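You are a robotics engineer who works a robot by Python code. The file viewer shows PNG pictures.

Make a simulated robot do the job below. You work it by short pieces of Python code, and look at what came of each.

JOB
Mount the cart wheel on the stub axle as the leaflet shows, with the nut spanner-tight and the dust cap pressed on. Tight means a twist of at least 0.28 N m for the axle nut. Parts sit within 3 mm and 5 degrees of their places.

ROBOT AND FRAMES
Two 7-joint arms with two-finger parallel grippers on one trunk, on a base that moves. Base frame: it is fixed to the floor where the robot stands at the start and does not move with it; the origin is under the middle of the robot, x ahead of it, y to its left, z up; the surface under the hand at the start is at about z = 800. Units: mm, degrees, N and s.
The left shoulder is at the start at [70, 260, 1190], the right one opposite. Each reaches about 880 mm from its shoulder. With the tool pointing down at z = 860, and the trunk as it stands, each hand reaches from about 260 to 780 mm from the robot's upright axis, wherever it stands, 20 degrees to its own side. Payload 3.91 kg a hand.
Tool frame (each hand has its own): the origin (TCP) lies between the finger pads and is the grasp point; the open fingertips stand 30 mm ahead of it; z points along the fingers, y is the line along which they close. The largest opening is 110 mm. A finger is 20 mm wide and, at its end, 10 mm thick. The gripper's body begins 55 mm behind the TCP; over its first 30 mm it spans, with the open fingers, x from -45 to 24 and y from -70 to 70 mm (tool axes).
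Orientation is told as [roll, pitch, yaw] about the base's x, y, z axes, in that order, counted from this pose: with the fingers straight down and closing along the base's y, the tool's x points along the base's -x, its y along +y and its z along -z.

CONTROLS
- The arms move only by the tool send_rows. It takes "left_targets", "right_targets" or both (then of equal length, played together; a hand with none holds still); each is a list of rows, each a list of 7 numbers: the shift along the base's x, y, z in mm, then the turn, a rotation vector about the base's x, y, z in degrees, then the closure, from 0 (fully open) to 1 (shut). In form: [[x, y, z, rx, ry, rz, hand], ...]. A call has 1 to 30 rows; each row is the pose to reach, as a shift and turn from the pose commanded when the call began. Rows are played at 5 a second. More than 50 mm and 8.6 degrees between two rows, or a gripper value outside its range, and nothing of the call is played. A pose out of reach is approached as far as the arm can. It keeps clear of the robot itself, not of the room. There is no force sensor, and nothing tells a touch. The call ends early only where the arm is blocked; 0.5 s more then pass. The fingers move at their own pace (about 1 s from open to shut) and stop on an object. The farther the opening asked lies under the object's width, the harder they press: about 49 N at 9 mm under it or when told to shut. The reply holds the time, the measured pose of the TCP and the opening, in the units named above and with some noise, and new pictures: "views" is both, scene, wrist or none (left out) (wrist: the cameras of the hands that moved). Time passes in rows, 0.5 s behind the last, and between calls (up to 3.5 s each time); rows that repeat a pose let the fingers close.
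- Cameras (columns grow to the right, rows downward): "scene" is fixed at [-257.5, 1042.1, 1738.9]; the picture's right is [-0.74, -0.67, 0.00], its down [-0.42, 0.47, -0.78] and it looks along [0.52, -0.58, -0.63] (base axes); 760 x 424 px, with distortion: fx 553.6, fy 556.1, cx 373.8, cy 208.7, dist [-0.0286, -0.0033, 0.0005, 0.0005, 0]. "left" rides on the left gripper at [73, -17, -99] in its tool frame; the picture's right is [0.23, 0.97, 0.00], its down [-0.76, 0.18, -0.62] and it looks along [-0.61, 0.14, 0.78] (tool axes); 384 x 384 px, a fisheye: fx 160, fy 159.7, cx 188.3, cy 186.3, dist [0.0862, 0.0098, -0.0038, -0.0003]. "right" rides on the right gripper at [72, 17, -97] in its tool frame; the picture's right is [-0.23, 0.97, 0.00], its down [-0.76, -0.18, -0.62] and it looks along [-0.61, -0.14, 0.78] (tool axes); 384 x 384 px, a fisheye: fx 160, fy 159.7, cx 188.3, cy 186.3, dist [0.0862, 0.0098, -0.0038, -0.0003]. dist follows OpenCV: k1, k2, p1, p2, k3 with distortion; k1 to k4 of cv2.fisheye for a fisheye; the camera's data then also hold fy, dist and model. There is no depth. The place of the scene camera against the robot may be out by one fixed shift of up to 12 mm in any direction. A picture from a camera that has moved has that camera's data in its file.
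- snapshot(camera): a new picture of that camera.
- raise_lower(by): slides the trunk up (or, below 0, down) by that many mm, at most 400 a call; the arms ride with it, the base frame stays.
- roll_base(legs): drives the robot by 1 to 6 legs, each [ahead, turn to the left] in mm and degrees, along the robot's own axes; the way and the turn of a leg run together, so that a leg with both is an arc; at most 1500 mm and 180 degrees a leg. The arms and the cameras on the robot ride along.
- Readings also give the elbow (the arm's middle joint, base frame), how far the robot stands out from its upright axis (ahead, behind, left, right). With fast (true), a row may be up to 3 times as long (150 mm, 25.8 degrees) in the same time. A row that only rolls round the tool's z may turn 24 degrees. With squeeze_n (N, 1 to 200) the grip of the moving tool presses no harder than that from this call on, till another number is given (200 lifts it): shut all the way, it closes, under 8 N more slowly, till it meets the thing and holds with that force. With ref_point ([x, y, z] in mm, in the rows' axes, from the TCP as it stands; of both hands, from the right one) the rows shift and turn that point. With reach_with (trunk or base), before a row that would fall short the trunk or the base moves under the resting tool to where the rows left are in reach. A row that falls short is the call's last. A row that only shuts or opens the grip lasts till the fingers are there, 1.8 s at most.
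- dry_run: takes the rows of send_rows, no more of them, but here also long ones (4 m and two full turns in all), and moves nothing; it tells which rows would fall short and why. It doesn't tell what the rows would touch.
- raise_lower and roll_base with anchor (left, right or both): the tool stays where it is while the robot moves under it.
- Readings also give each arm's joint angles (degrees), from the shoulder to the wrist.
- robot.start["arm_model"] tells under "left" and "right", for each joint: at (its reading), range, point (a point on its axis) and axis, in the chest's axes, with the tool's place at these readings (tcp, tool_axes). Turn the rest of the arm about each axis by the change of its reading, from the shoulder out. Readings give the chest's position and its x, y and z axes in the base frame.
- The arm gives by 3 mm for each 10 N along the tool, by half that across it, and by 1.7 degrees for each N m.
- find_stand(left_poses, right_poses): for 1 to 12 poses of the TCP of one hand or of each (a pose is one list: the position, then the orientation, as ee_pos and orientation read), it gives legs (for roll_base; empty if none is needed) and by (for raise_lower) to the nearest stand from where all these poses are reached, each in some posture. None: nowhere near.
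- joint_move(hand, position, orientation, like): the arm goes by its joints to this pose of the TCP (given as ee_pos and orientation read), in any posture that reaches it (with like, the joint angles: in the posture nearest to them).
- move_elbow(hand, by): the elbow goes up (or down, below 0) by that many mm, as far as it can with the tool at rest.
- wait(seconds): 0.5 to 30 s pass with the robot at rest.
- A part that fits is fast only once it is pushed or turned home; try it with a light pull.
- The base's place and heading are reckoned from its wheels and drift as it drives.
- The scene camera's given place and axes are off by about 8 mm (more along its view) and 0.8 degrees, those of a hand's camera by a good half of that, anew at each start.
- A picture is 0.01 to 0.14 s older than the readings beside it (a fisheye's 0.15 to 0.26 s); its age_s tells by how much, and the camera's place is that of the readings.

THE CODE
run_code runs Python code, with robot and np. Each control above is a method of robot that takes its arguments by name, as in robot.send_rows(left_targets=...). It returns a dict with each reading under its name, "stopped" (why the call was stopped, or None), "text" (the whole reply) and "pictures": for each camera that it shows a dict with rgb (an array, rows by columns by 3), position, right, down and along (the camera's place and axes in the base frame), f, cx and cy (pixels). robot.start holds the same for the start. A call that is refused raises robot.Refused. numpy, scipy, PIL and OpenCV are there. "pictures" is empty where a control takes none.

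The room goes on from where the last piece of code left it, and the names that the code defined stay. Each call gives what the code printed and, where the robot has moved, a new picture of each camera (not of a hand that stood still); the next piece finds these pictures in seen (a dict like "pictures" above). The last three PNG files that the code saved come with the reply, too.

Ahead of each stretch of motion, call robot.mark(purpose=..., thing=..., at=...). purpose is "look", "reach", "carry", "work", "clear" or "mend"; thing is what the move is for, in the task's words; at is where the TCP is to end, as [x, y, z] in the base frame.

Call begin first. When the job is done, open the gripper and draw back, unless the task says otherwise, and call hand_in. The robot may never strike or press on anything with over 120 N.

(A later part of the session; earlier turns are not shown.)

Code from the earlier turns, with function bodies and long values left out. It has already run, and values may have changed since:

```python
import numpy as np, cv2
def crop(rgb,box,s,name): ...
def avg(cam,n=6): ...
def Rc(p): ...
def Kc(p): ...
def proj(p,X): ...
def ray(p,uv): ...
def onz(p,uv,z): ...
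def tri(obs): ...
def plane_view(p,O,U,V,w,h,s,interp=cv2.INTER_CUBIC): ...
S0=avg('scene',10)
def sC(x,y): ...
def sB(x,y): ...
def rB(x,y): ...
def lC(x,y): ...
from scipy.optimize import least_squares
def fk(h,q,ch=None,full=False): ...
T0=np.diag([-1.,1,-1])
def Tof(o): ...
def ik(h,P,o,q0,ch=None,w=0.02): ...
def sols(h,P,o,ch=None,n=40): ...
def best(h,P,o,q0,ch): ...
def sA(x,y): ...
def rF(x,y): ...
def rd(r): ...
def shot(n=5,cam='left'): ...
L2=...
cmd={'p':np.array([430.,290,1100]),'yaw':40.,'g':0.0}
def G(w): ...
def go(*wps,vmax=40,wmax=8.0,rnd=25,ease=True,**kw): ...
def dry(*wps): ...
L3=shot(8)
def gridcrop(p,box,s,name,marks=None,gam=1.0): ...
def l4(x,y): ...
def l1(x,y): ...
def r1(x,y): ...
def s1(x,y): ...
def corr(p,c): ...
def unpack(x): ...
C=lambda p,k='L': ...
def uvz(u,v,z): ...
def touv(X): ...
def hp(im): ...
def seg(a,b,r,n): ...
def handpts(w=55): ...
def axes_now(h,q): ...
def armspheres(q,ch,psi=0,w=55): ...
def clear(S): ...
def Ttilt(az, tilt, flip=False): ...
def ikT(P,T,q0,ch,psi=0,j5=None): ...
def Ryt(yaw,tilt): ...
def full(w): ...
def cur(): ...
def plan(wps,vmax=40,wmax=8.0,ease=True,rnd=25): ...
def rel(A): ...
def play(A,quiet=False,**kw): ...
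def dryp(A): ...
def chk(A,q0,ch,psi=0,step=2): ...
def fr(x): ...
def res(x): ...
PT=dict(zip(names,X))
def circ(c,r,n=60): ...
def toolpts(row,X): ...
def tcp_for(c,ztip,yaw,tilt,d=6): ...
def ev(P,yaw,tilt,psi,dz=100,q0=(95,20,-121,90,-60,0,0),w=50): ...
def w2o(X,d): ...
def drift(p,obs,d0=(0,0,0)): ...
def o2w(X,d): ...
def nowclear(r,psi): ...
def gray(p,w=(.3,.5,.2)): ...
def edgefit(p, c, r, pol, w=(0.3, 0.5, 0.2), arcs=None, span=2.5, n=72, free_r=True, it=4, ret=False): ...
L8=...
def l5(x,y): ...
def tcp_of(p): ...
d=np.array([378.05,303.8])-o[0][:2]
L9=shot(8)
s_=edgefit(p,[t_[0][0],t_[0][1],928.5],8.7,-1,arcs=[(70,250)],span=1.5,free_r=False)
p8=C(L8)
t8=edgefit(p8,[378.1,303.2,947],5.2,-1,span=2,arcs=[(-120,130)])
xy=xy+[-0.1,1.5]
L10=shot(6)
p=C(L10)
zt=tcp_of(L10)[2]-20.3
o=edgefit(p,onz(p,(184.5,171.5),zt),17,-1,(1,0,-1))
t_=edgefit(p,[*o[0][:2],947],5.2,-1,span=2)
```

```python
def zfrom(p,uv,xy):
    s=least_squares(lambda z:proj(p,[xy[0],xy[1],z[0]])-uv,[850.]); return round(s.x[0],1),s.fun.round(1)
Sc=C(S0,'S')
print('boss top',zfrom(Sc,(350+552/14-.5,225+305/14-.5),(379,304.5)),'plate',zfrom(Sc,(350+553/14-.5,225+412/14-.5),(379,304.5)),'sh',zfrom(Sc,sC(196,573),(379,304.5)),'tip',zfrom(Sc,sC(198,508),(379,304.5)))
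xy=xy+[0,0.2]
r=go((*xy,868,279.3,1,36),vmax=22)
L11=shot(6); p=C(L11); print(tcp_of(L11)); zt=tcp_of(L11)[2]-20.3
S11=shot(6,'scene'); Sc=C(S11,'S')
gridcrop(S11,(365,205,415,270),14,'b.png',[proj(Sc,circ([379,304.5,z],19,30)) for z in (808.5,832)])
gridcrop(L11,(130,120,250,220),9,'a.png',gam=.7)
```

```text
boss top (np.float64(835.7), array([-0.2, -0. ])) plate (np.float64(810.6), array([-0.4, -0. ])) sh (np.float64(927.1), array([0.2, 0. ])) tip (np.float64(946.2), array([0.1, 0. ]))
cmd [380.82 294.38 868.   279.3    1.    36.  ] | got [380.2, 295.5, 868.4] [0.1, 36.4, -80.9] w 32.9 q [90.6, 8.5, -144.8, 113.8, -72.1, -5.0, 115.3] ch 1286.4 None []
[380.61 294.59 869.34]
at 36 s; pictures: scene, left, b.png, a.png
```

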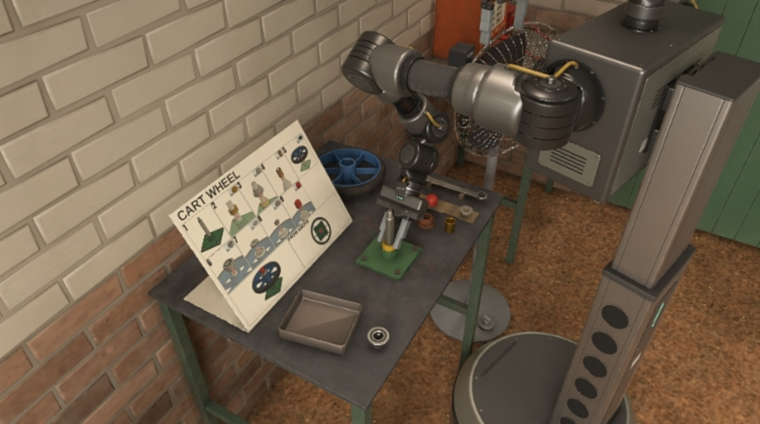

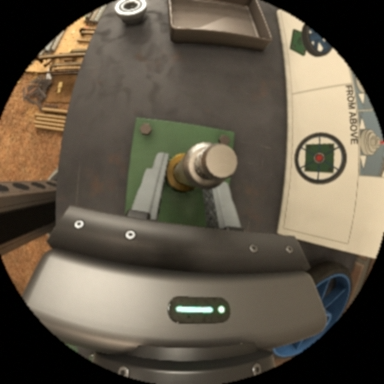

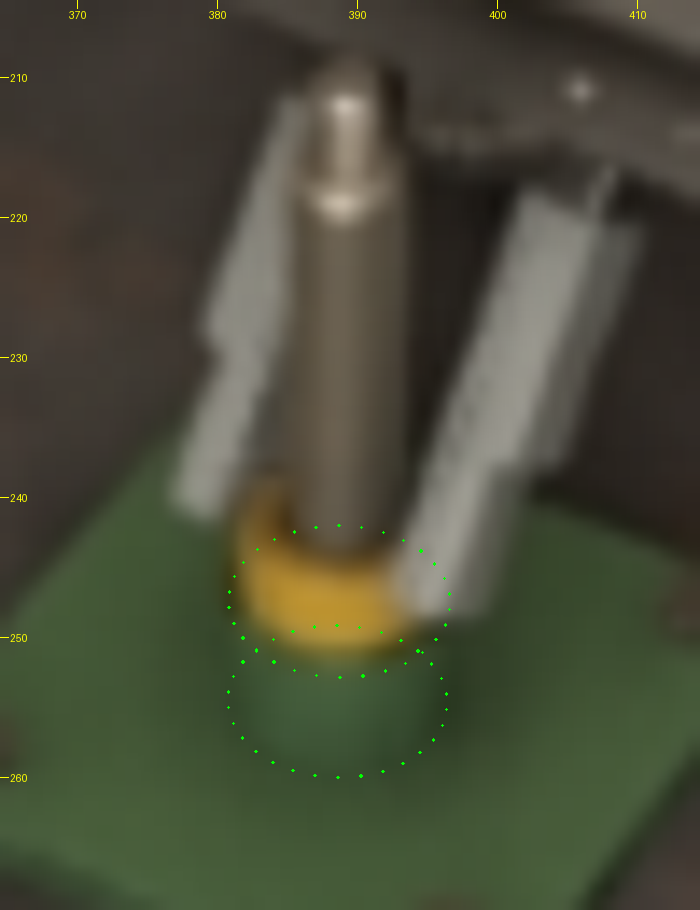

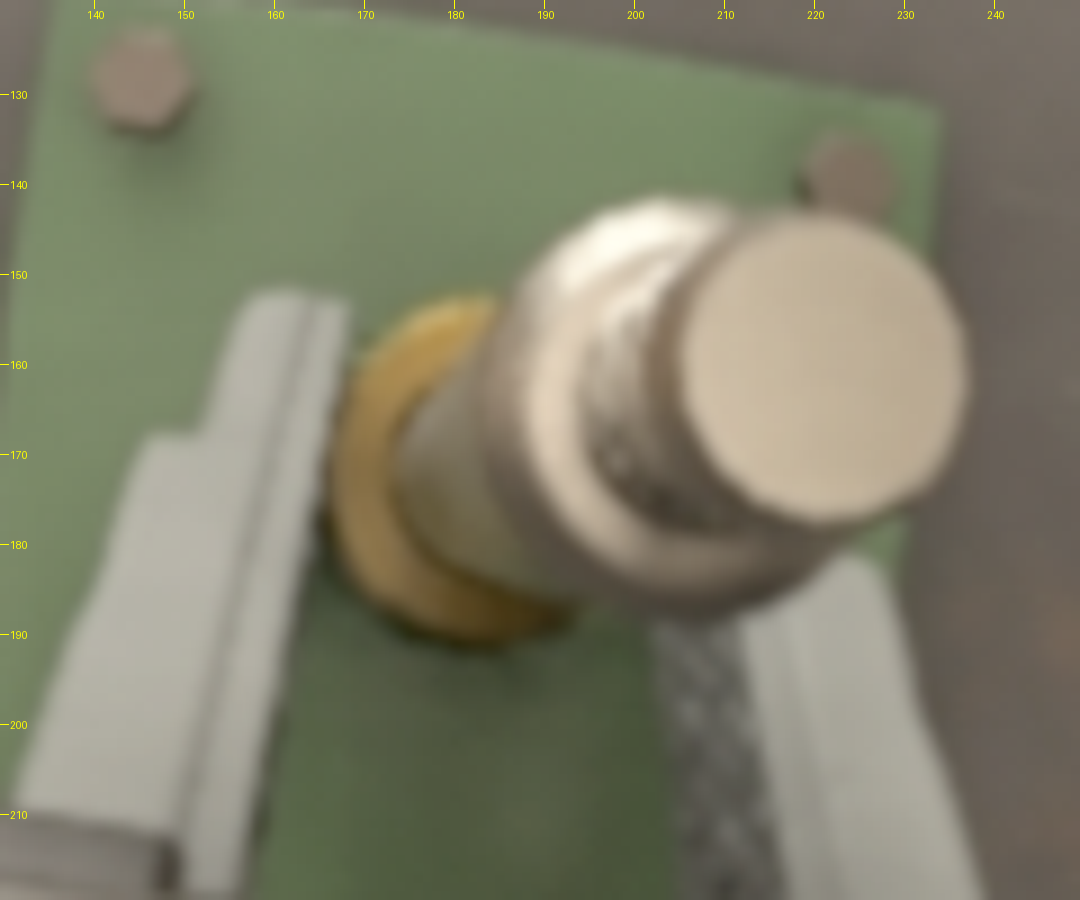

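```python
AXC=xy+[-3.2,11.3]   # axle in command coordinates
YAW,TILT=279.3,36.; Tg=Ryt(YAW,TILT).as_matrix()@T0
robot.mark(purpose='clear',thing='the amber spacer ring',at=[387,255,915])
here=cmd['p'].copy()
Pg=tcp_for([472.2,159.3],818,YAW,TILT,d=5); Ph=Pg-Tg[:,2]*22+[0,0,12]
back=here-Tg[:,2]*42+[2,-14,0]
cmd['g']=G(50); A=plan([(*back,YAW,G(50),TILT),(450,170,900,YAW,G(52),TILT),(*Ph,YAW,G(52),TILT)],vmax=36); cmd['g']=1
print(dryp(np.vstack([A,np.r_[Pg,YAW,.5,TILT]])))
play([(*here,YAW,G(50),TILT)],quiet=True)
robot.mark(purpose='reach',thing='the inner bearing',at=[float(x) for x in Pg])
r=play(A)
L12=shot(6); p=C(L12); print(tcp_of(L12))
S12=shot(6,'scene'); gridcrop(S12,(365,185,435,270),12,'b.png')
gridcrop(L12,(140,120,240,220),11,'a.png',[proj(p,circ([472.2,159.3,823.5],15,30)),proj(p,circ([472.2,159.3,809],22,30))],gam=.8)
```

```text
every row is in reach
cmd [476.33 134.07 872.07 279.3    0.53  36.  ] | got [474.5, 135.1, 872.2] [0.0, 36.1, -80.8] w 52.0 q [89.5, -12.6, -141.2, 78.6, -75.4, 17.3, 99.4] ch 1287.3 None []
[475.72 135.27 871.58]
at 39 s; pictures: scene, left, b.png, a.png
```

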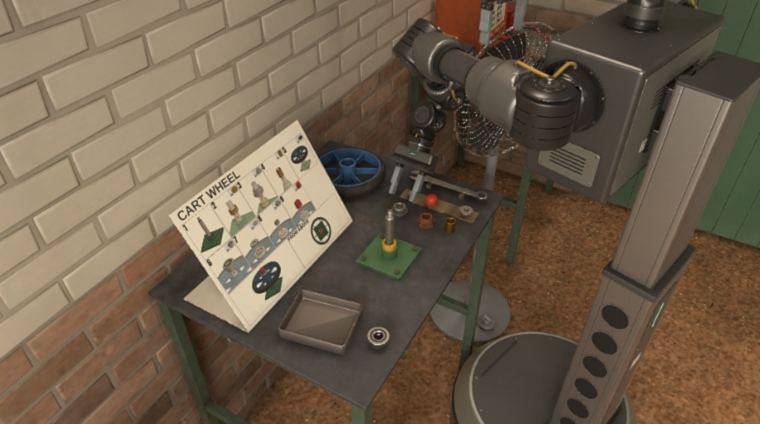

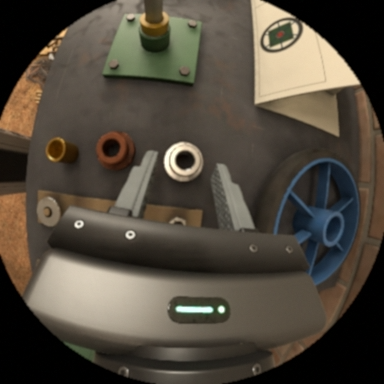

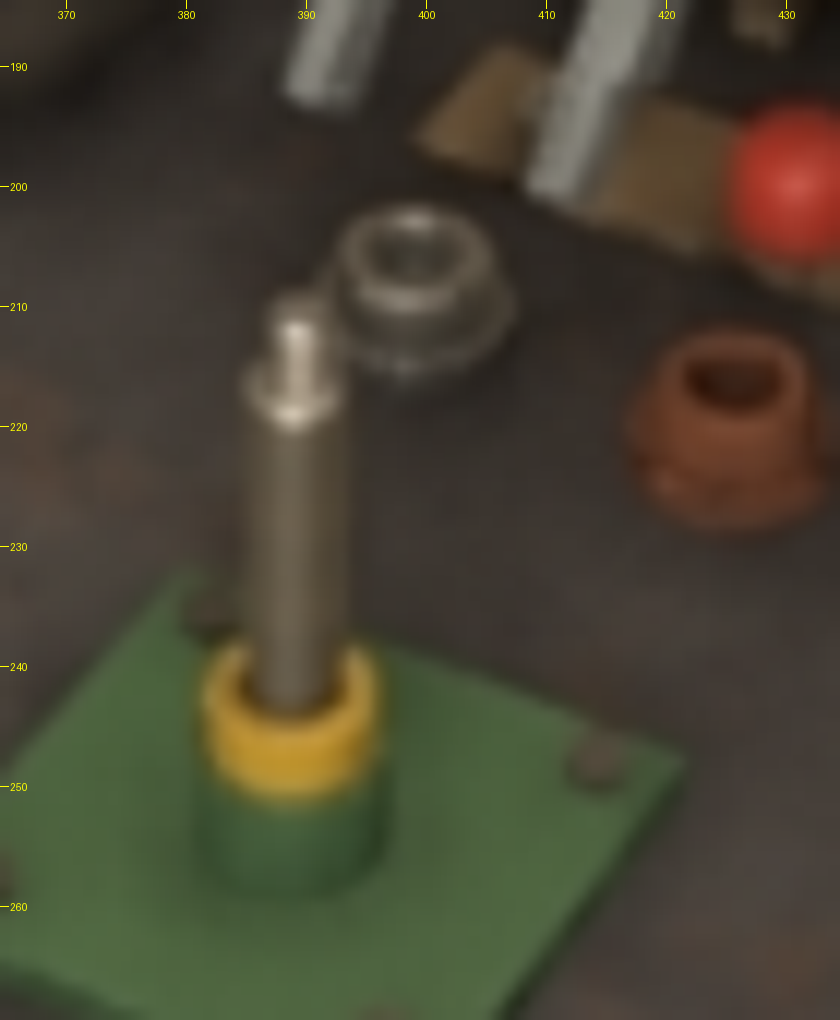

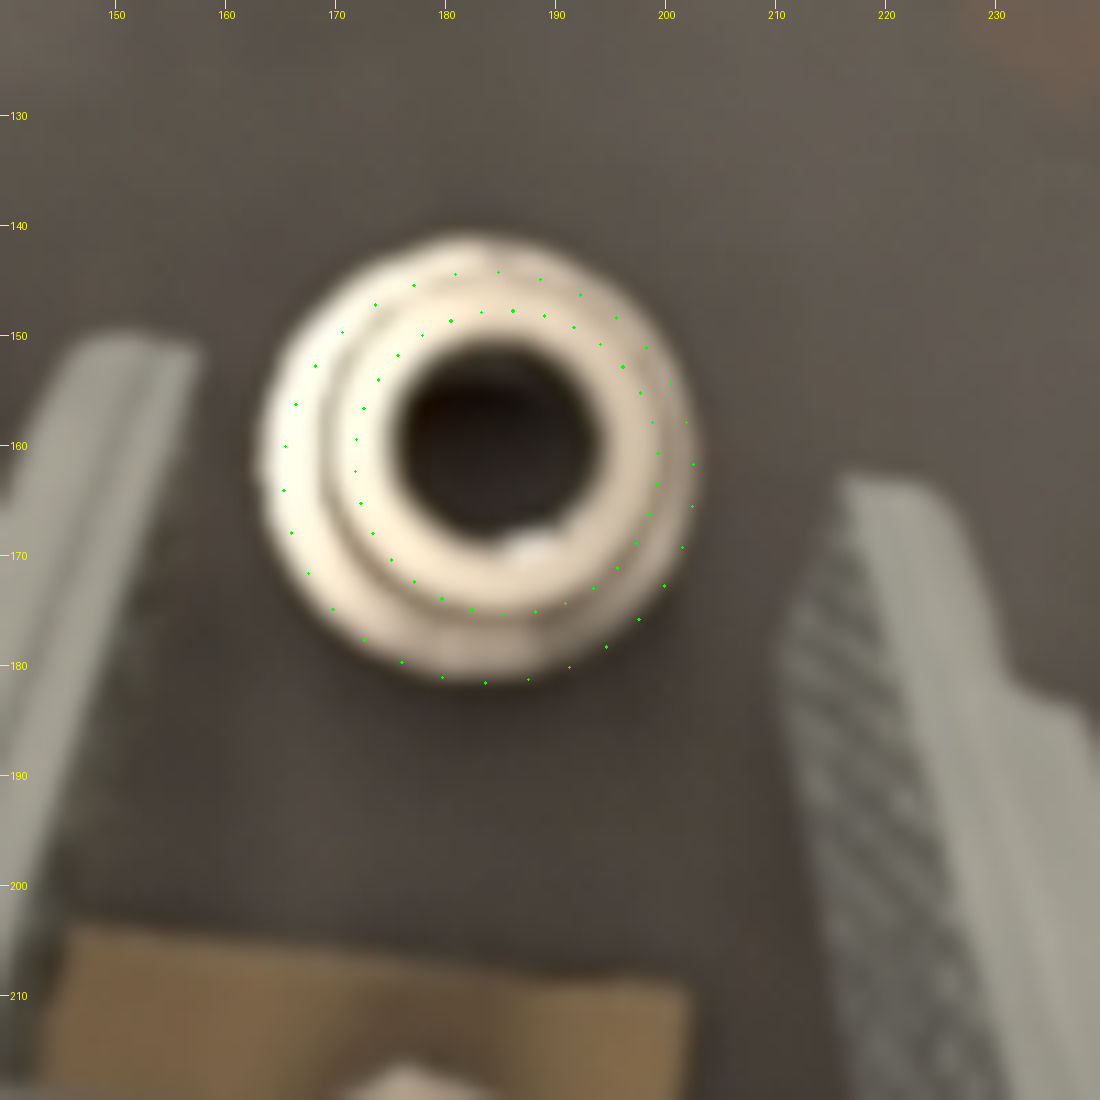

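```python
h12=edgefit(p,onz(p,(184.7,160),823.5),10,1,span=2); f12=edgefit(p,onz(p,(183,161),809),23.5,-1,span=2); print(h12,f12)
p3=C(L3); h3=edgefit(p3,[472.2,158.8,823.5],10,1,span=3); print('L3',h3)
p2=C(L2); h2=edgefit(p2,[472.2,158.8,823.5],10,1,span=3); print('L2',h2)
print(tri([(p,proj(p,h12[0])),(p3,proj(p3,h3[0])),(p2,proj(p2,h2[0]))]))
c=h3[0]
gridcrop(L3,(100,107,150,157),18,'a.png',[proj(p3,circ(c,17,30)),proj(p3,circ(c-[0,0,14],23.5,40)),proj(p3,circ(c-[0,0,23],23.5,20))],gam=.8)
Sc=C(S0,'S'); c=PT['brgA_top']; cb=PT['brgB_top']
gridcrop(S0,(385,195,415,225),24,'b.png',[proj(Sc,circ(c,17,20)),proj(Sc,circ(c-[0,0,14],23.5,30)),proj(Sc,circ(c-[0,0,23],23.5,20))],gam=.6)
gridcrop(S0,(360,320,396,356),22,'c.png',[proj(Sc,circ(cb,23.5,30)),proj(Sc,circ(cb-[0,0,9],23.5,30)),proj(Sc,circ(cb-[0,0,24],17,20))],gam=.6)
```

```text
(array([470.41, 160.81, 823.5 ]), 10.52, 0.26, 72) (array([470.65, 160.8 , 809.  ]), 23.14, 0.12, 72)
L3 (array([471.97, 160.15, 823.5 ]), 9.91, 0.3, 72)
L2 (array([471.97, 159.61, 823.5 ]), 9.49, 0.55, 72)
(array([471.15, 159.98, 825.08]), [array([0.6, 0.8]), array([0.2, 0.6]), array([ 0.2, -0.1])])
at 39 s; pictures: a.png, b.png, c.png
```

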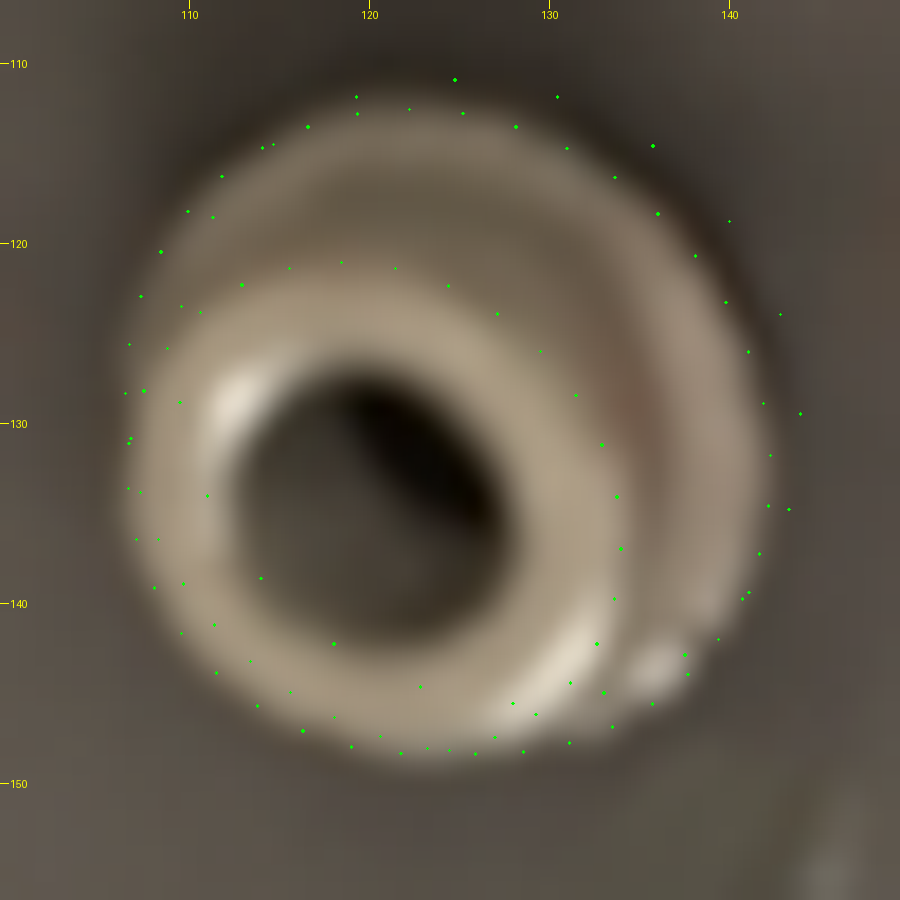

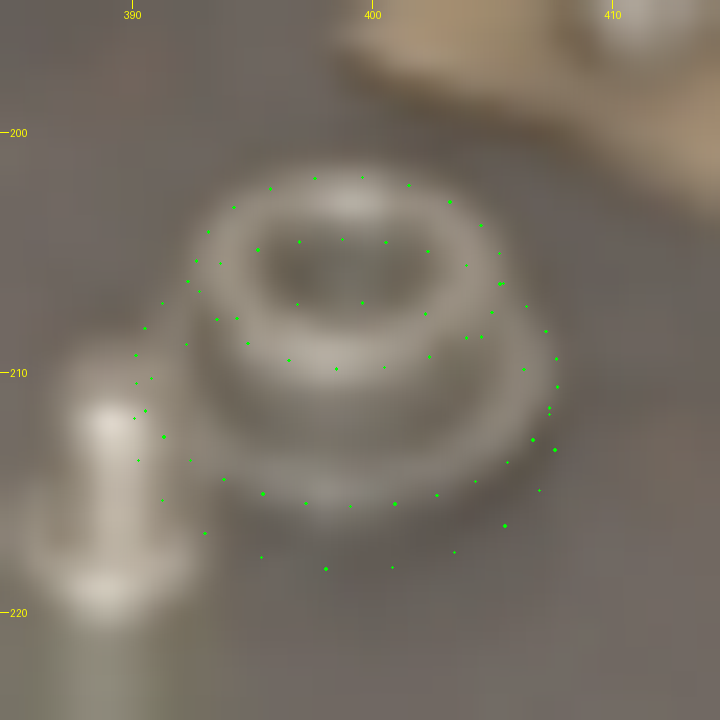

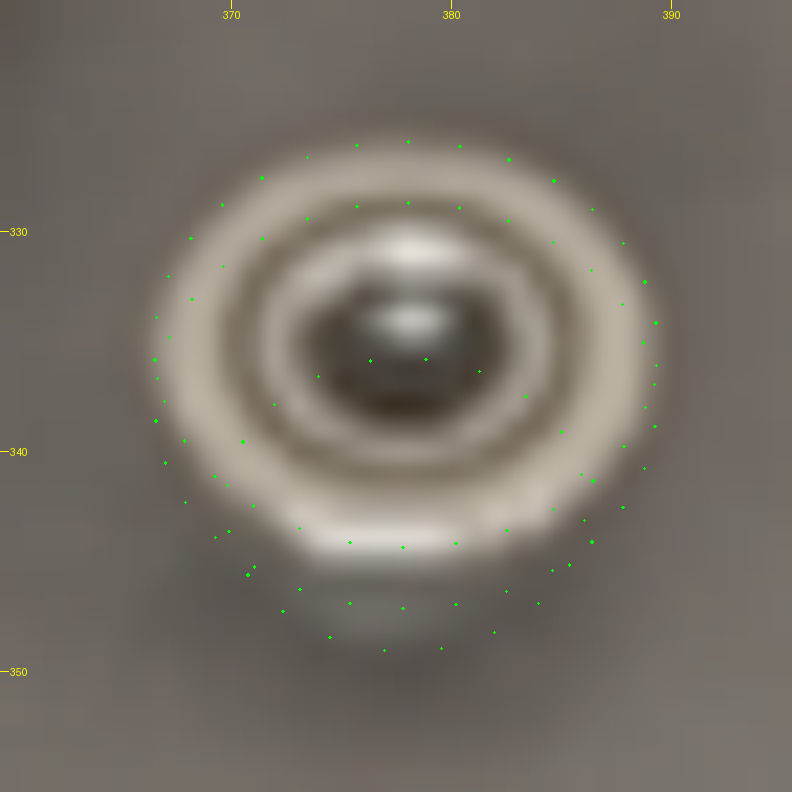

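```python
def tocmd(X,shotp): # camera estimate -> command coordinates, centred for the fingers
    ty=(Ryt(cmd['yaw'],cmd['tilt']).as_matrix()@T0)[:,1]
    return np.array(X)-tcp_of(shotp)+cmd['p']+1.35*ty
cA=tocmd([470.55,160.8,824],L12); print(cA)
Pg=tcp_for(cA,818,YAW,TILT,d=4.5); print(Pg)
A=plan([(*(Pg+[0,-2,10]),YAW,G(50),TILT),(*Pg,YAW,G(48),TILT)],vmax=14)
r=play(np.vstack([A,np.r_[Pg,YAW,1,TILT]]),squeeze_n=30)
L13=shot(6); p=C(L13); t=tcp_of(L13); print(t)
hA=edgefit(p,onz(p,(184.7,171),t[2]-18.3),10.5,1,span=2); fA=edgefit(p,[*hA[0][:2],t[2]-33],23.1,-1,span=2,arcs=[(50,150),(230,330)]); print(hA,fA,hA[0]-t,proj(p,hA[0]))
gridcrop(L13,(140,130,230,210),12,'a.png',[proj(p,circ(hA[0],hA[1],30)),proj(p,circ(fA[0],fA[1],30))],gam=.8)
```

```text
[472.49 159.82 824.49]
[474.62 146.86 842.27]
cmd [474.62 146.86 842.27 279.3    1.    36.  ] | got [474.3, 148.2, 841.8] [0.3, 36.5, -80.6] w 34.0 q [85.7, -12.1, -143.4, 75.6, -74.1, 14.9, 98.6] ch 1287.3 None []
[473.62 147.54 843.76]
(array([469.94, 160.05, 825.46]), 10.58, 0.34, 72) (array([470.18, 160.13, 810.76]), 23.1, 0.27, 40) [ -3.68  12.51 -18.3 ] [185.09 170.09]
at 41 s; pictures: scene, left, a.png
```

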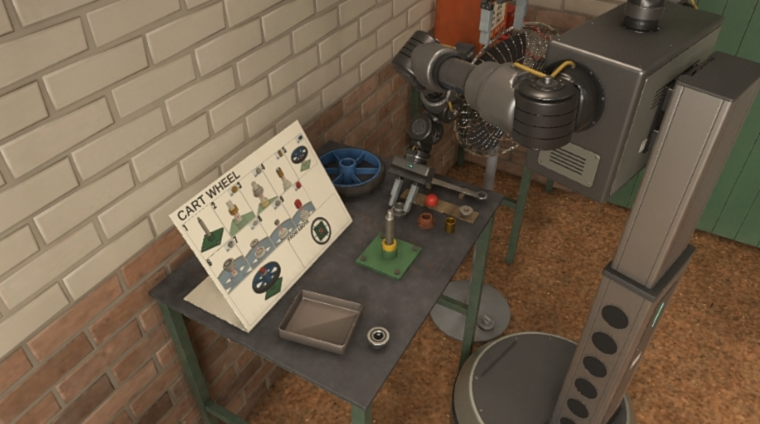

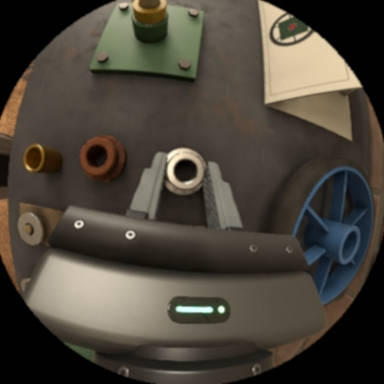

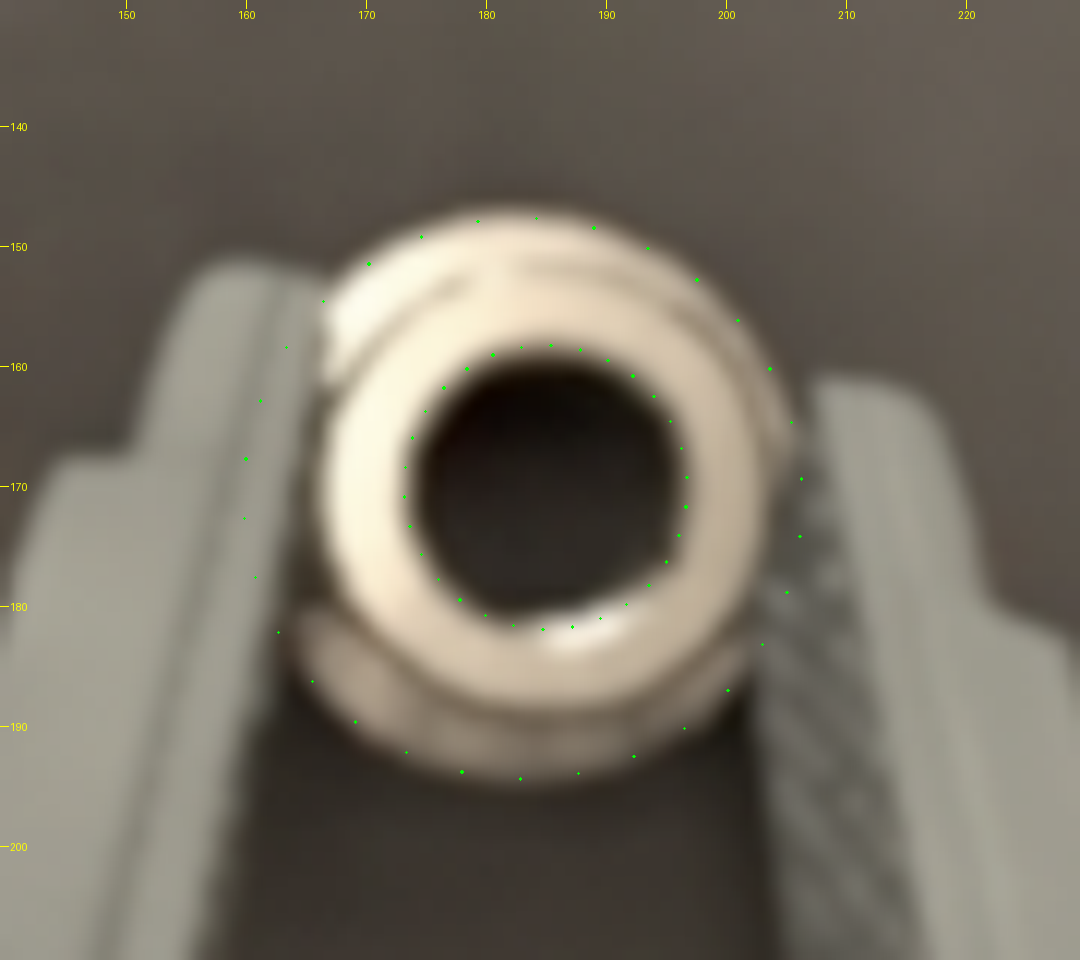

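```python
xy=AXC-np.array([-3.55,12.55]); h=cmd['p'].copy()
robot.mark(purpose='carry',thing='the inner bearing onto the stub axle',at=[float(xy[0]),float(xy[1]),890])
r=go((h[0]-3,h[1]+3,890,YAW,1,TILT),(xy[0]+22,xy[1]-38,1006,YAW,1,TILT),(*xy,1006,YAW,1,TILT),(*xy,978,YAW,1,TILT),vmax=34,rnd=14)
L14=shot(6); p=C(L14); t=tcp_of(L14); print(t)
hA=edgefit(p,onz(p,(185,170),t[2]-18.3),10.5,1,span=2); fA=edgefit(p,[*hA[0][:2],t[2]-33],23.1,-1,span=2,arcs=[(50,150),(230,330)]); print(hA,fA,hA[0]-t,proj(p,hA[0]))
t_=edgefit(p,[*hA[0][:2],947],5.1,-1,span=2); print('tip',t_)
gridcrop(L14,(155,140,215,200),16,'a.png',[proj(p,circ(hA[0],hA[1],30)),proj(p,circ(fA[0],fA[1],30)),proj(p,circ([*fA[0][:2],947],5,20)),proj(p,circ([*fA[0][:2],928],8.7,20))],gam=.8)
```

```text
cmd [381.17 293.13 978.   279.3    1.    36.  ] | got [381.3, 295.1, 977.2] [0.3, 36.3, -80.6] w 33.5 q [107.3, 9.7, -141.6, 128.4, -72.4, 4.8, 119.4] ch 1286.9 None []
[380.08 295.65 977.77]
(array([376.5 , 308.16, 959.47]), 10.86, 0.39, 72) (array([376.71, 308.15, 944.77]), 23.0, 0.21, 40) [ -3.58  12.51 -18.3 ] [185.15 170.03]
tip (array([376.76, 306.61, 947.  ]), 4.96, 0.17, 72)
at 43 s; pictures: scene, left, a.png
```

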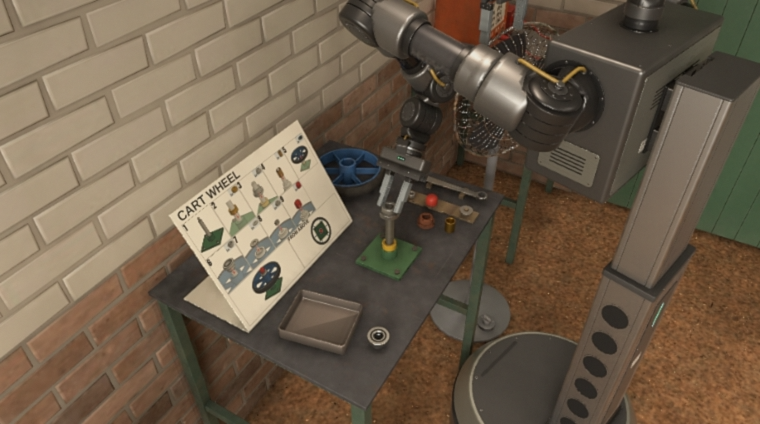

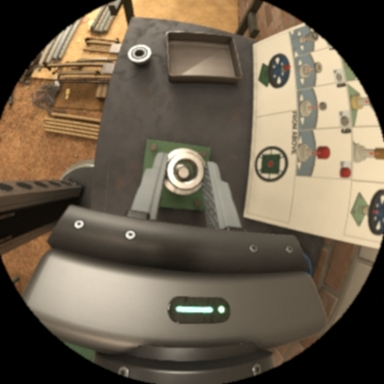

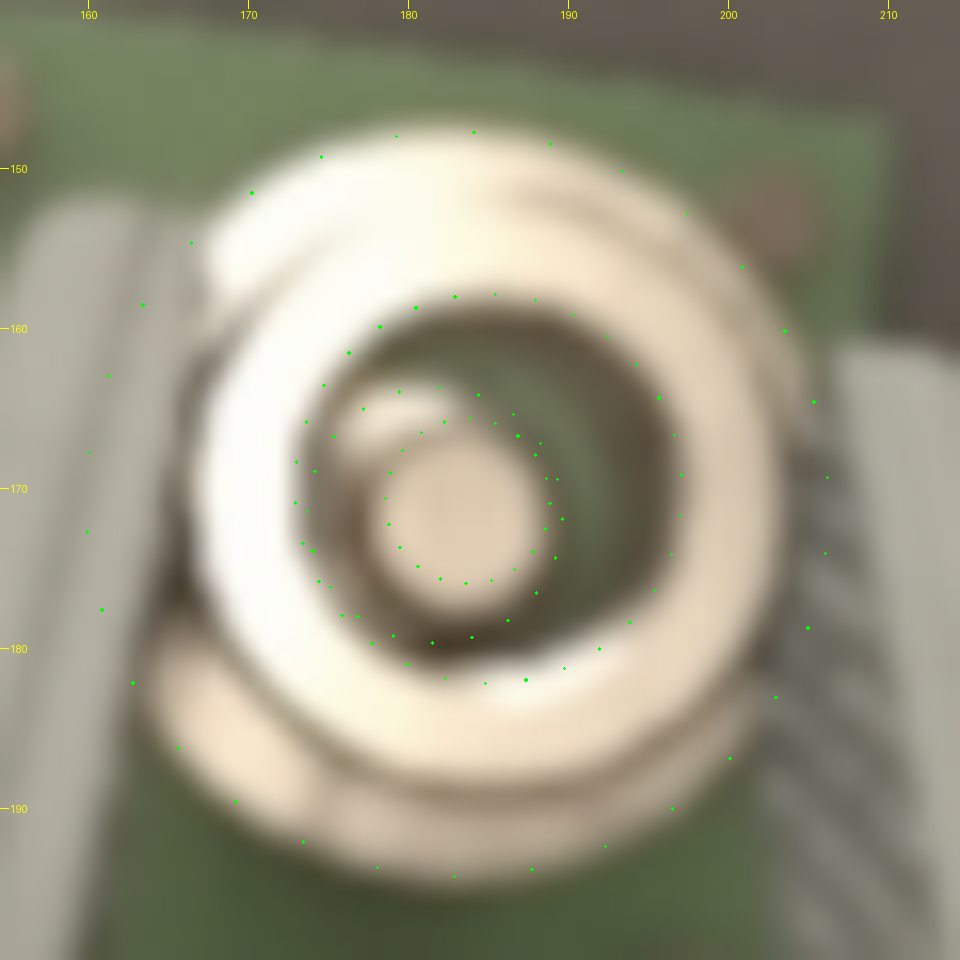

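```python
xy=xy+[0.05,-1.1]
A=[(*xy,z,YAW,1,TILT) for z in (976,972,967,961,953,942,928,914,903,896,892,890.5)]
r=play(A)
L15=shot(6); p=C(L15); t=tcp_of(L15); print(t)
fA=edgefit(p,t+[-3.4,12.5,-33],23.1,-1,span=2,arcs=[(100,150),(230,300)],free_r=False); print(fA,fA[0]-t)
S15=shot(6,'scene'); Sc=C(S15,'S')
gridcrop(S15,(365,205,415,270),14,'b.png',[proj(Sc,circ([379,304.5,z],23,30)) for z in (848,857)])
gridcrop(L15,(140,130,230,210),12,'a.png',[proj(p,circ(fA[0],fA[1],30))],gam=.8)
```

```text
cmd [381.22 292.03 890.5  279.3    1.    36.  ] | got [380.5, 293.0, 892.2] [0.3, 36.5, -80.6] w 33.5 q [94.3, 7.3, -145.7, 117.0, -70.7, -2.8, 117.1] ch 1289.1 None []
[380.19 293.14 892.48]
(array([376.98, 305.8 , 859.48]), 23.1, 0.19, 24) [ -3.21  12.66 -33.  ]
at 46 s; pictures: scene, left, b.png, a.png
```

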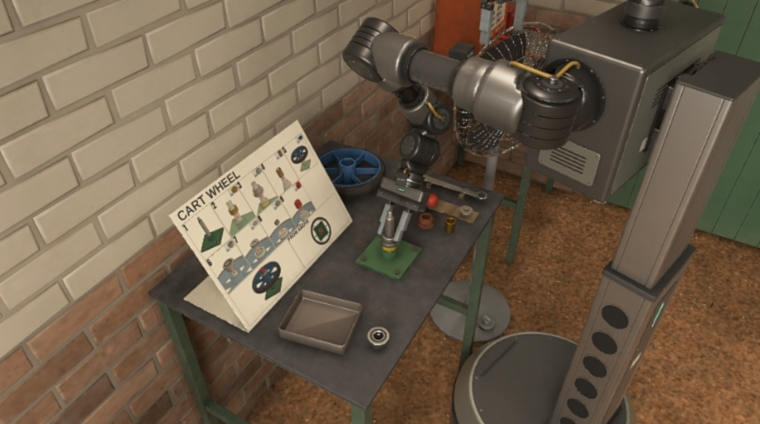

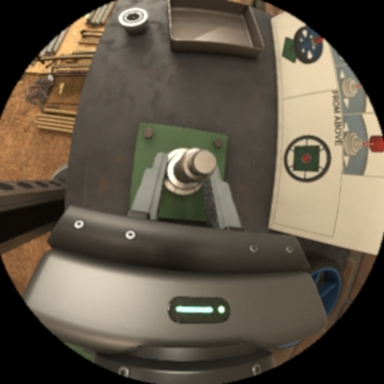

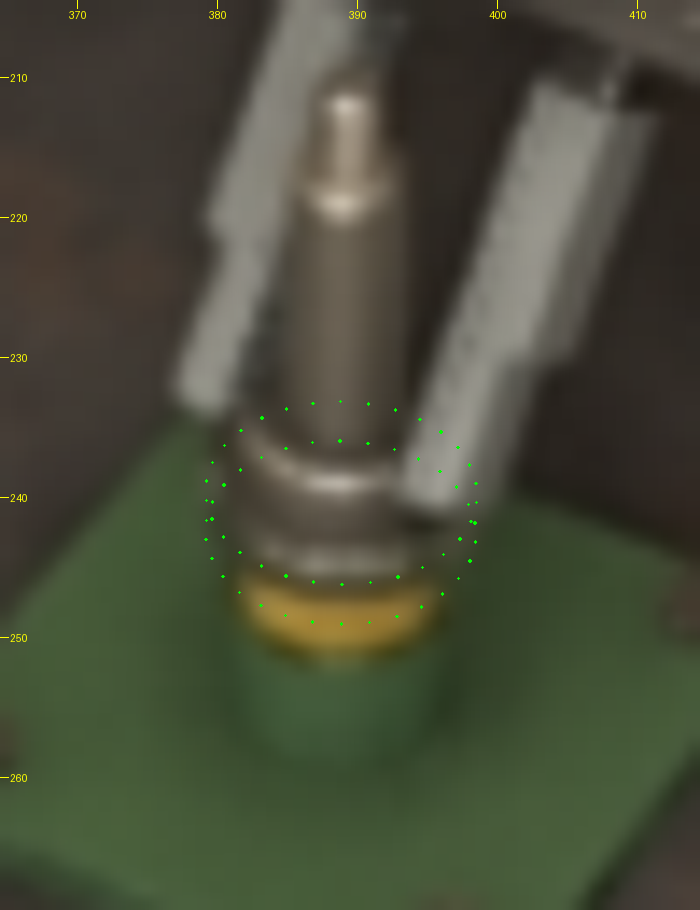

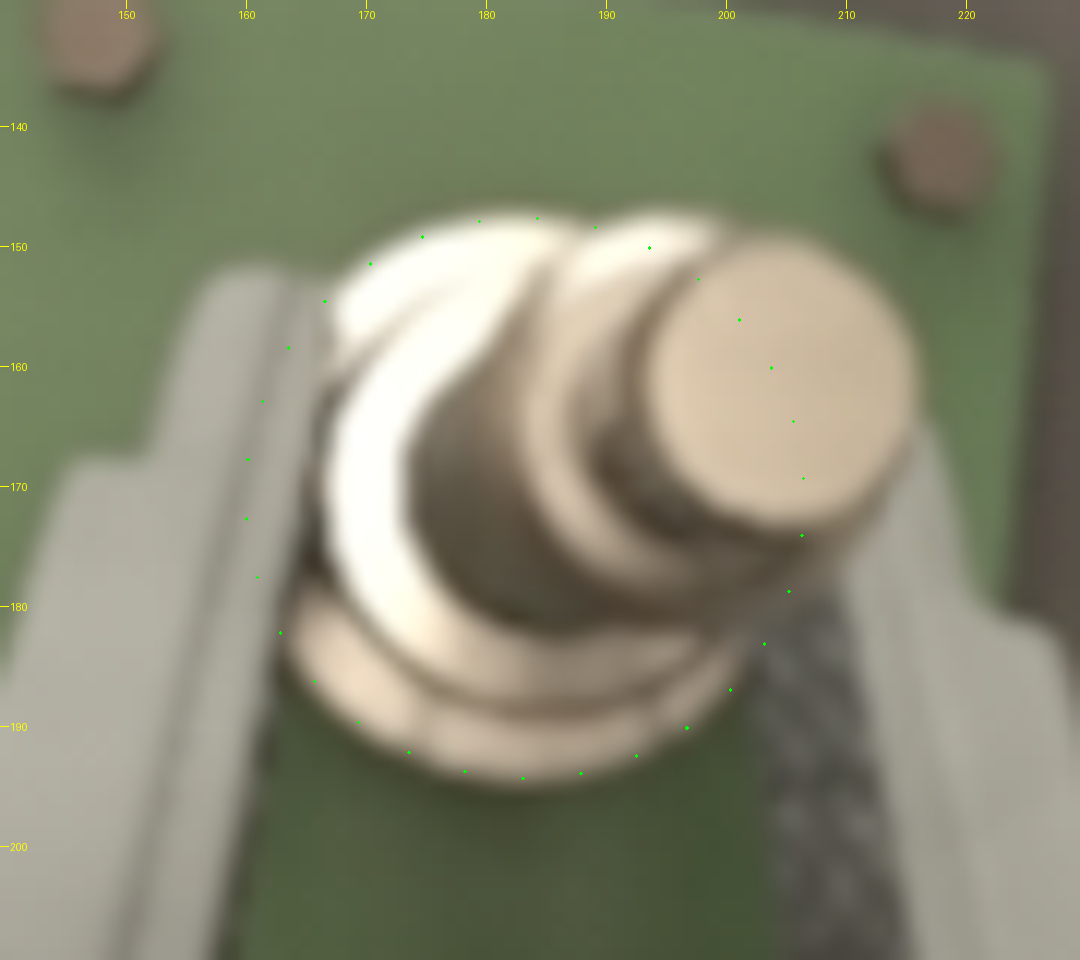

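```python
AXC=xy+[-3.55,12.55]; print(AXC)
robot.mark(purpose='clear',thing='the inner bearing',at=[387,255,925])
here=cmd['p'].copy()
Pg=tcp_for([332.3,124],818,YAW,TILT,d=5); Ph=Pg-Tg[:,2]*25+[0,0,14]
back=here-Tg[:,2]*40+[0,-14,-4]
cmd['g']=G(50); A=plan([(*back,YAW,G(50),TILT),(345,135,897,YAW,G(44),TILT),(*Ph,YAW,G(44),TILT)],vmax=36); cmd['g']=1
t=dryp(np.vstack([A,np.r_[Pg,YAW,.5,TILT],np.r_[345,150,960,YAW,.5,TILT],np.r_[375,260,1010,YAW,.5,TILT]])); print(t)
if 'every row' in t:
    play([(*here,YAW,G(50),TILT)],quiet=True)
    robot.mark(purpose='reach',thing='the spacer sleeve',at=[float(x) for x in Pg])
    r=play(A)
    L16=shot(6); p=C(L16); print(tcp_of(L16))
    S16=shot(6,'scene'); gridcrop(S16,(365,205,415,270),14,'b.png',gam=.7)
    so=edgefit(p,onz(p,(185,160),832),13,-1,(1,0,-1),span=3); print(so)
    gridcrop(L16,(150,125,225,200),13,'a.png',[proj(p,circ(so[0],so[1],30))],gam=.8)
```

```text
[377.67 304.58]
every row is in reach
cmd [336.72  97.03 876.5  279.3    0.6   36.  ] | got [337.1, 98.5, 875.7] [0.4, 36.5, -80.7] w 44.0 q [88.7, -18.5, -134.5, 102.4, -75.0, 13.4, 128.8] ch 1288.4 None []
[335.58  98.66 877.8 ]
(array([328.28, 125.84, 832.  ]), 13.98, 0.1, 72)
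at 49 s; pictures: scene, left, b.png, a.png
```

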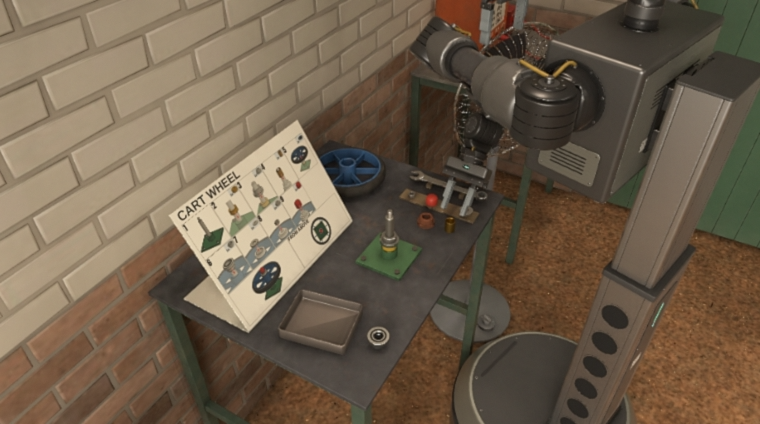

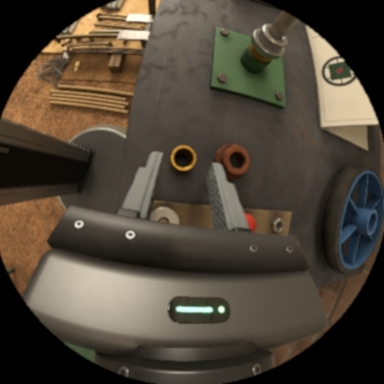

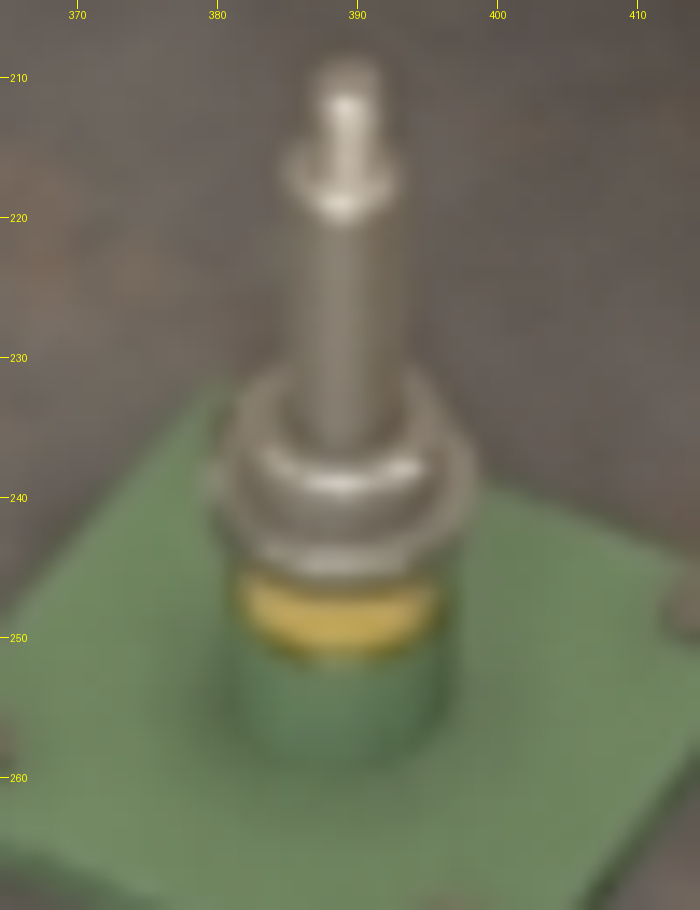

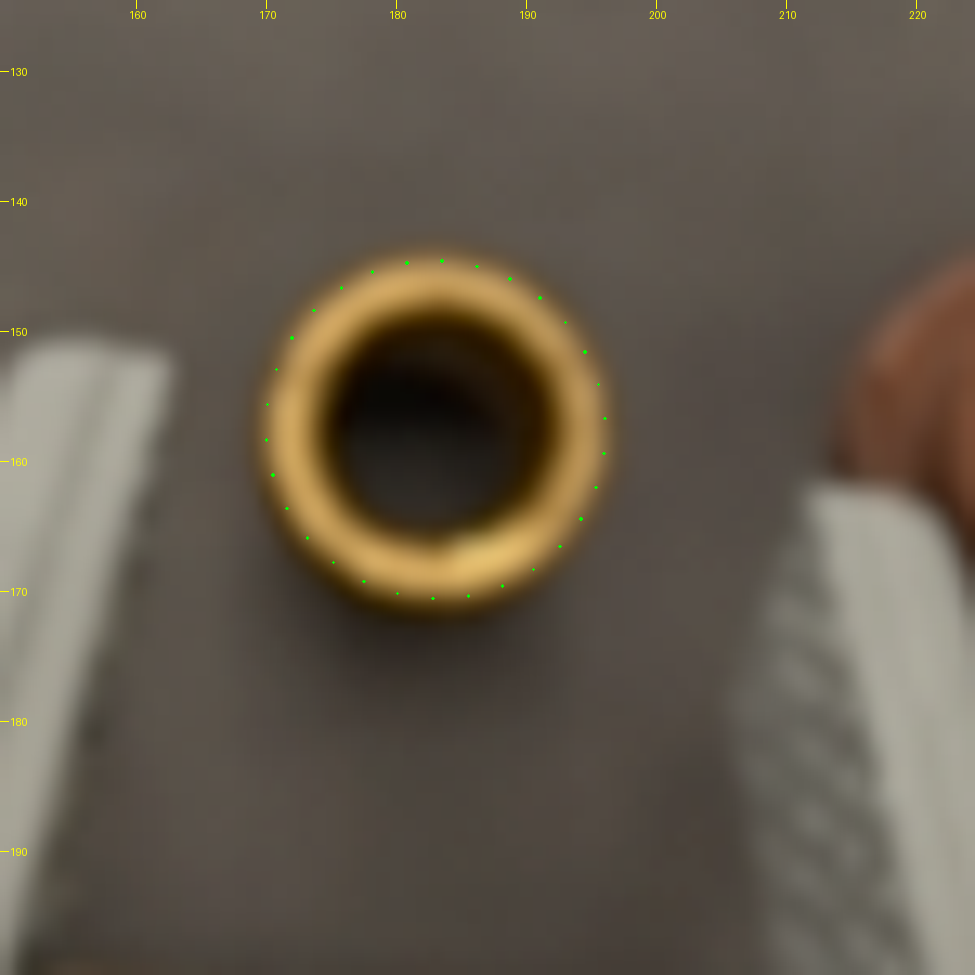

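```python
cS=tocmd(so[0],L16); print(cS)
Pg=tcp_for(cS,817,YAW,TILT,d=6); print(Pg)
A=plan([(*(Pg+[0,-3,12]),YAW,G(41),TILT),(*Pg,YAW,G(40),TILT)],vmax=14)
r=play(np.vstack([A,np.r_[Pg,YAW,1,TILT]]),squeeze_n=25)
L17=shot(4); p=C(L17); t=tcp_of(L17)
so=edgefit(p,t+[-3,11.5,832.5-Pg[2]],13.8,-1,(1,0,-1),span=2.5); off=so[0]-t; print(so,off)
if 24<r['left_width']<30 and so[2]<.5:
    xy=AXC-off[:2]; h=cmd['p'].copy(); dzb=Pg[2]-801
    robot.mark(purpose='carry',thing='the spacer sleeve onto the stub axle',at=[float(xy[0]),float(xy[1]),873+dzb])
    r=go((h[0]+2,h[1]+5,890,YAW,1,TILT),(xy[0]-10,xy[1]-40,963+dzb,YAW,1,TILT),(*xy,963+dzb,YAW,1,TILT),(*xy,937+dzb,YAW,1,TILT),vmax=34,rnd=14)
    L18=shot(6); p=C(L18); t=tcp_of(L18); print(t)
    so=edgefit(p,t+off,13.8,-1,(1,0,-1),span=2); print(so,so[0]-t)
    t_=edgefit(p,[*so[0][:2],947],5.1,-1,(0,0,1),span=2); print('tip',t_)
    gridcrop(L18,(160,145,215,200),16,'a.png',[proj(p,circ(so[0],so[1],30)),proj(p,circ([*so[0][:2],947],5,20)),proj(p,circ([*so[0][:2],937],10,30))],gam=.8)
```

```text
[330.74 124.43 830.7 ]
[332.62 112.95 841.27]
cmd [332.62 112.95 841.27 279.3    1.    36.  ] | got [333.4, 113.9, 840.2] [0.2, 36.4, -80.9] w 25.6 q [83.9, -17.4, -138.2, 99.9, -73.8, 9.4, 127.6] ch 1288.3 None []
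(array([329.17, 124.99, 831.21]), 13.56, 0.16, 72) [-3.23 10.99 -8.77]
cmd [380.9  293.59 977.27 279.3    1.    36.  ] | got [380.8, 295.3, 975.9] [0.2, 36.4, -80.9] w 25.5 q [105.6, 11.1, -139.3, 128.1, -75.5, 4.4, 119.1] ch 1288.0 None []
[380.56 294.87 976.98]
(array([377.28, 305.93, 968.21]), 13.52, 0.14, 72) [-3.28 11.06 -8.77]
tip (array([376.9 , 305.22, 947.  ]), 4.84, 0.14, 72)
at 54 s; pictures: scene, left, a.png
```

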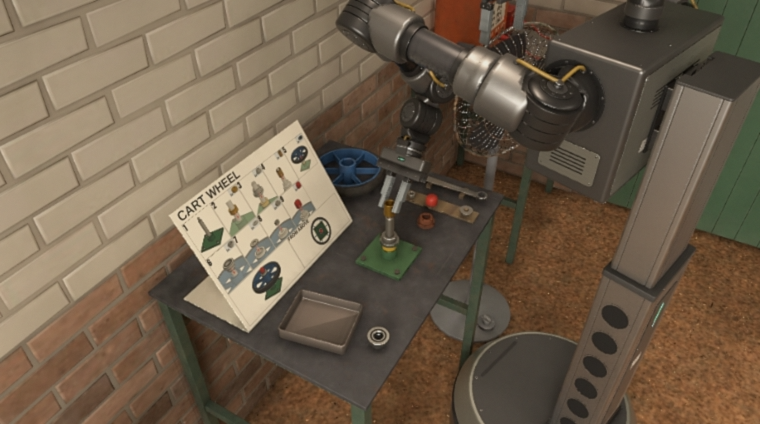

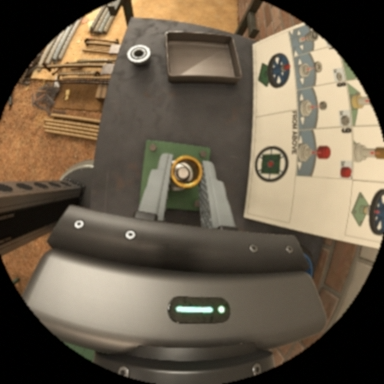

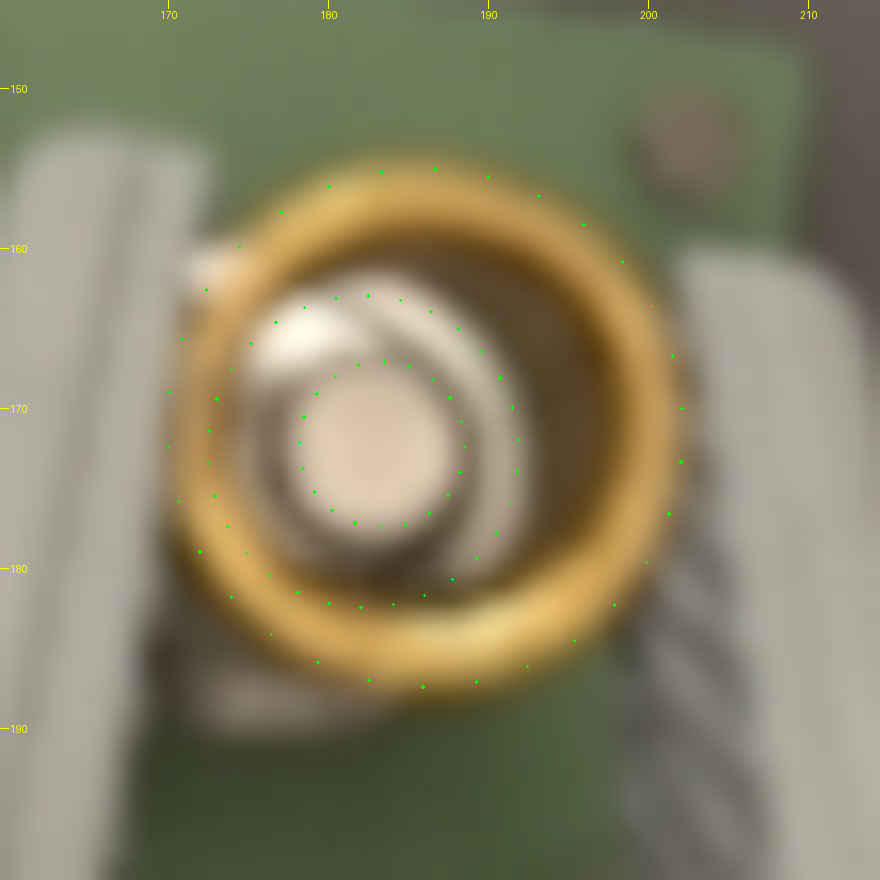

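```python
xy=xy+[-0.25,-0.7]
r=play([(*xy,z,YAW,1,TILT) for z in (975,971,966,960,951,940,929,921,916,914)])
L19=shot(6); p=C(L19); t=tcp_of(L19); print(t)
so=edgefit(p,t+off,13.6,-1,(1,0,-1),span=2,arcs=[(100,300)],free_r=False); print(so,so[0]-t)
S19=shot(6,'scene'); gridcrop(S19,(365,205,415,270),14,'b.png',gam=.7)
gridcrop(L19,(140,130,230,210),12,'a.png',[proj(p,circ(so[0],so[1],30))],gam=.8)
```

```text
cmd [380.65 292.89 914.   279.3    1.    36.  ] | got [380.4, 294.9, 916.0] [0.4, 36.4, -80.8] w 25.5 q [97.0, 9.2, -142.6, 120.8, -73.8, -1.4, 118.0] ch 1285.6 None []
[380.48 295.19 913.9 ]
(array([377.44, 306.4 , 905.13]), 13.6, 0.31, 37) [-3.04 11.21 -8.77]
at 56 s; pictures: scene, left, b.png, a.png
```

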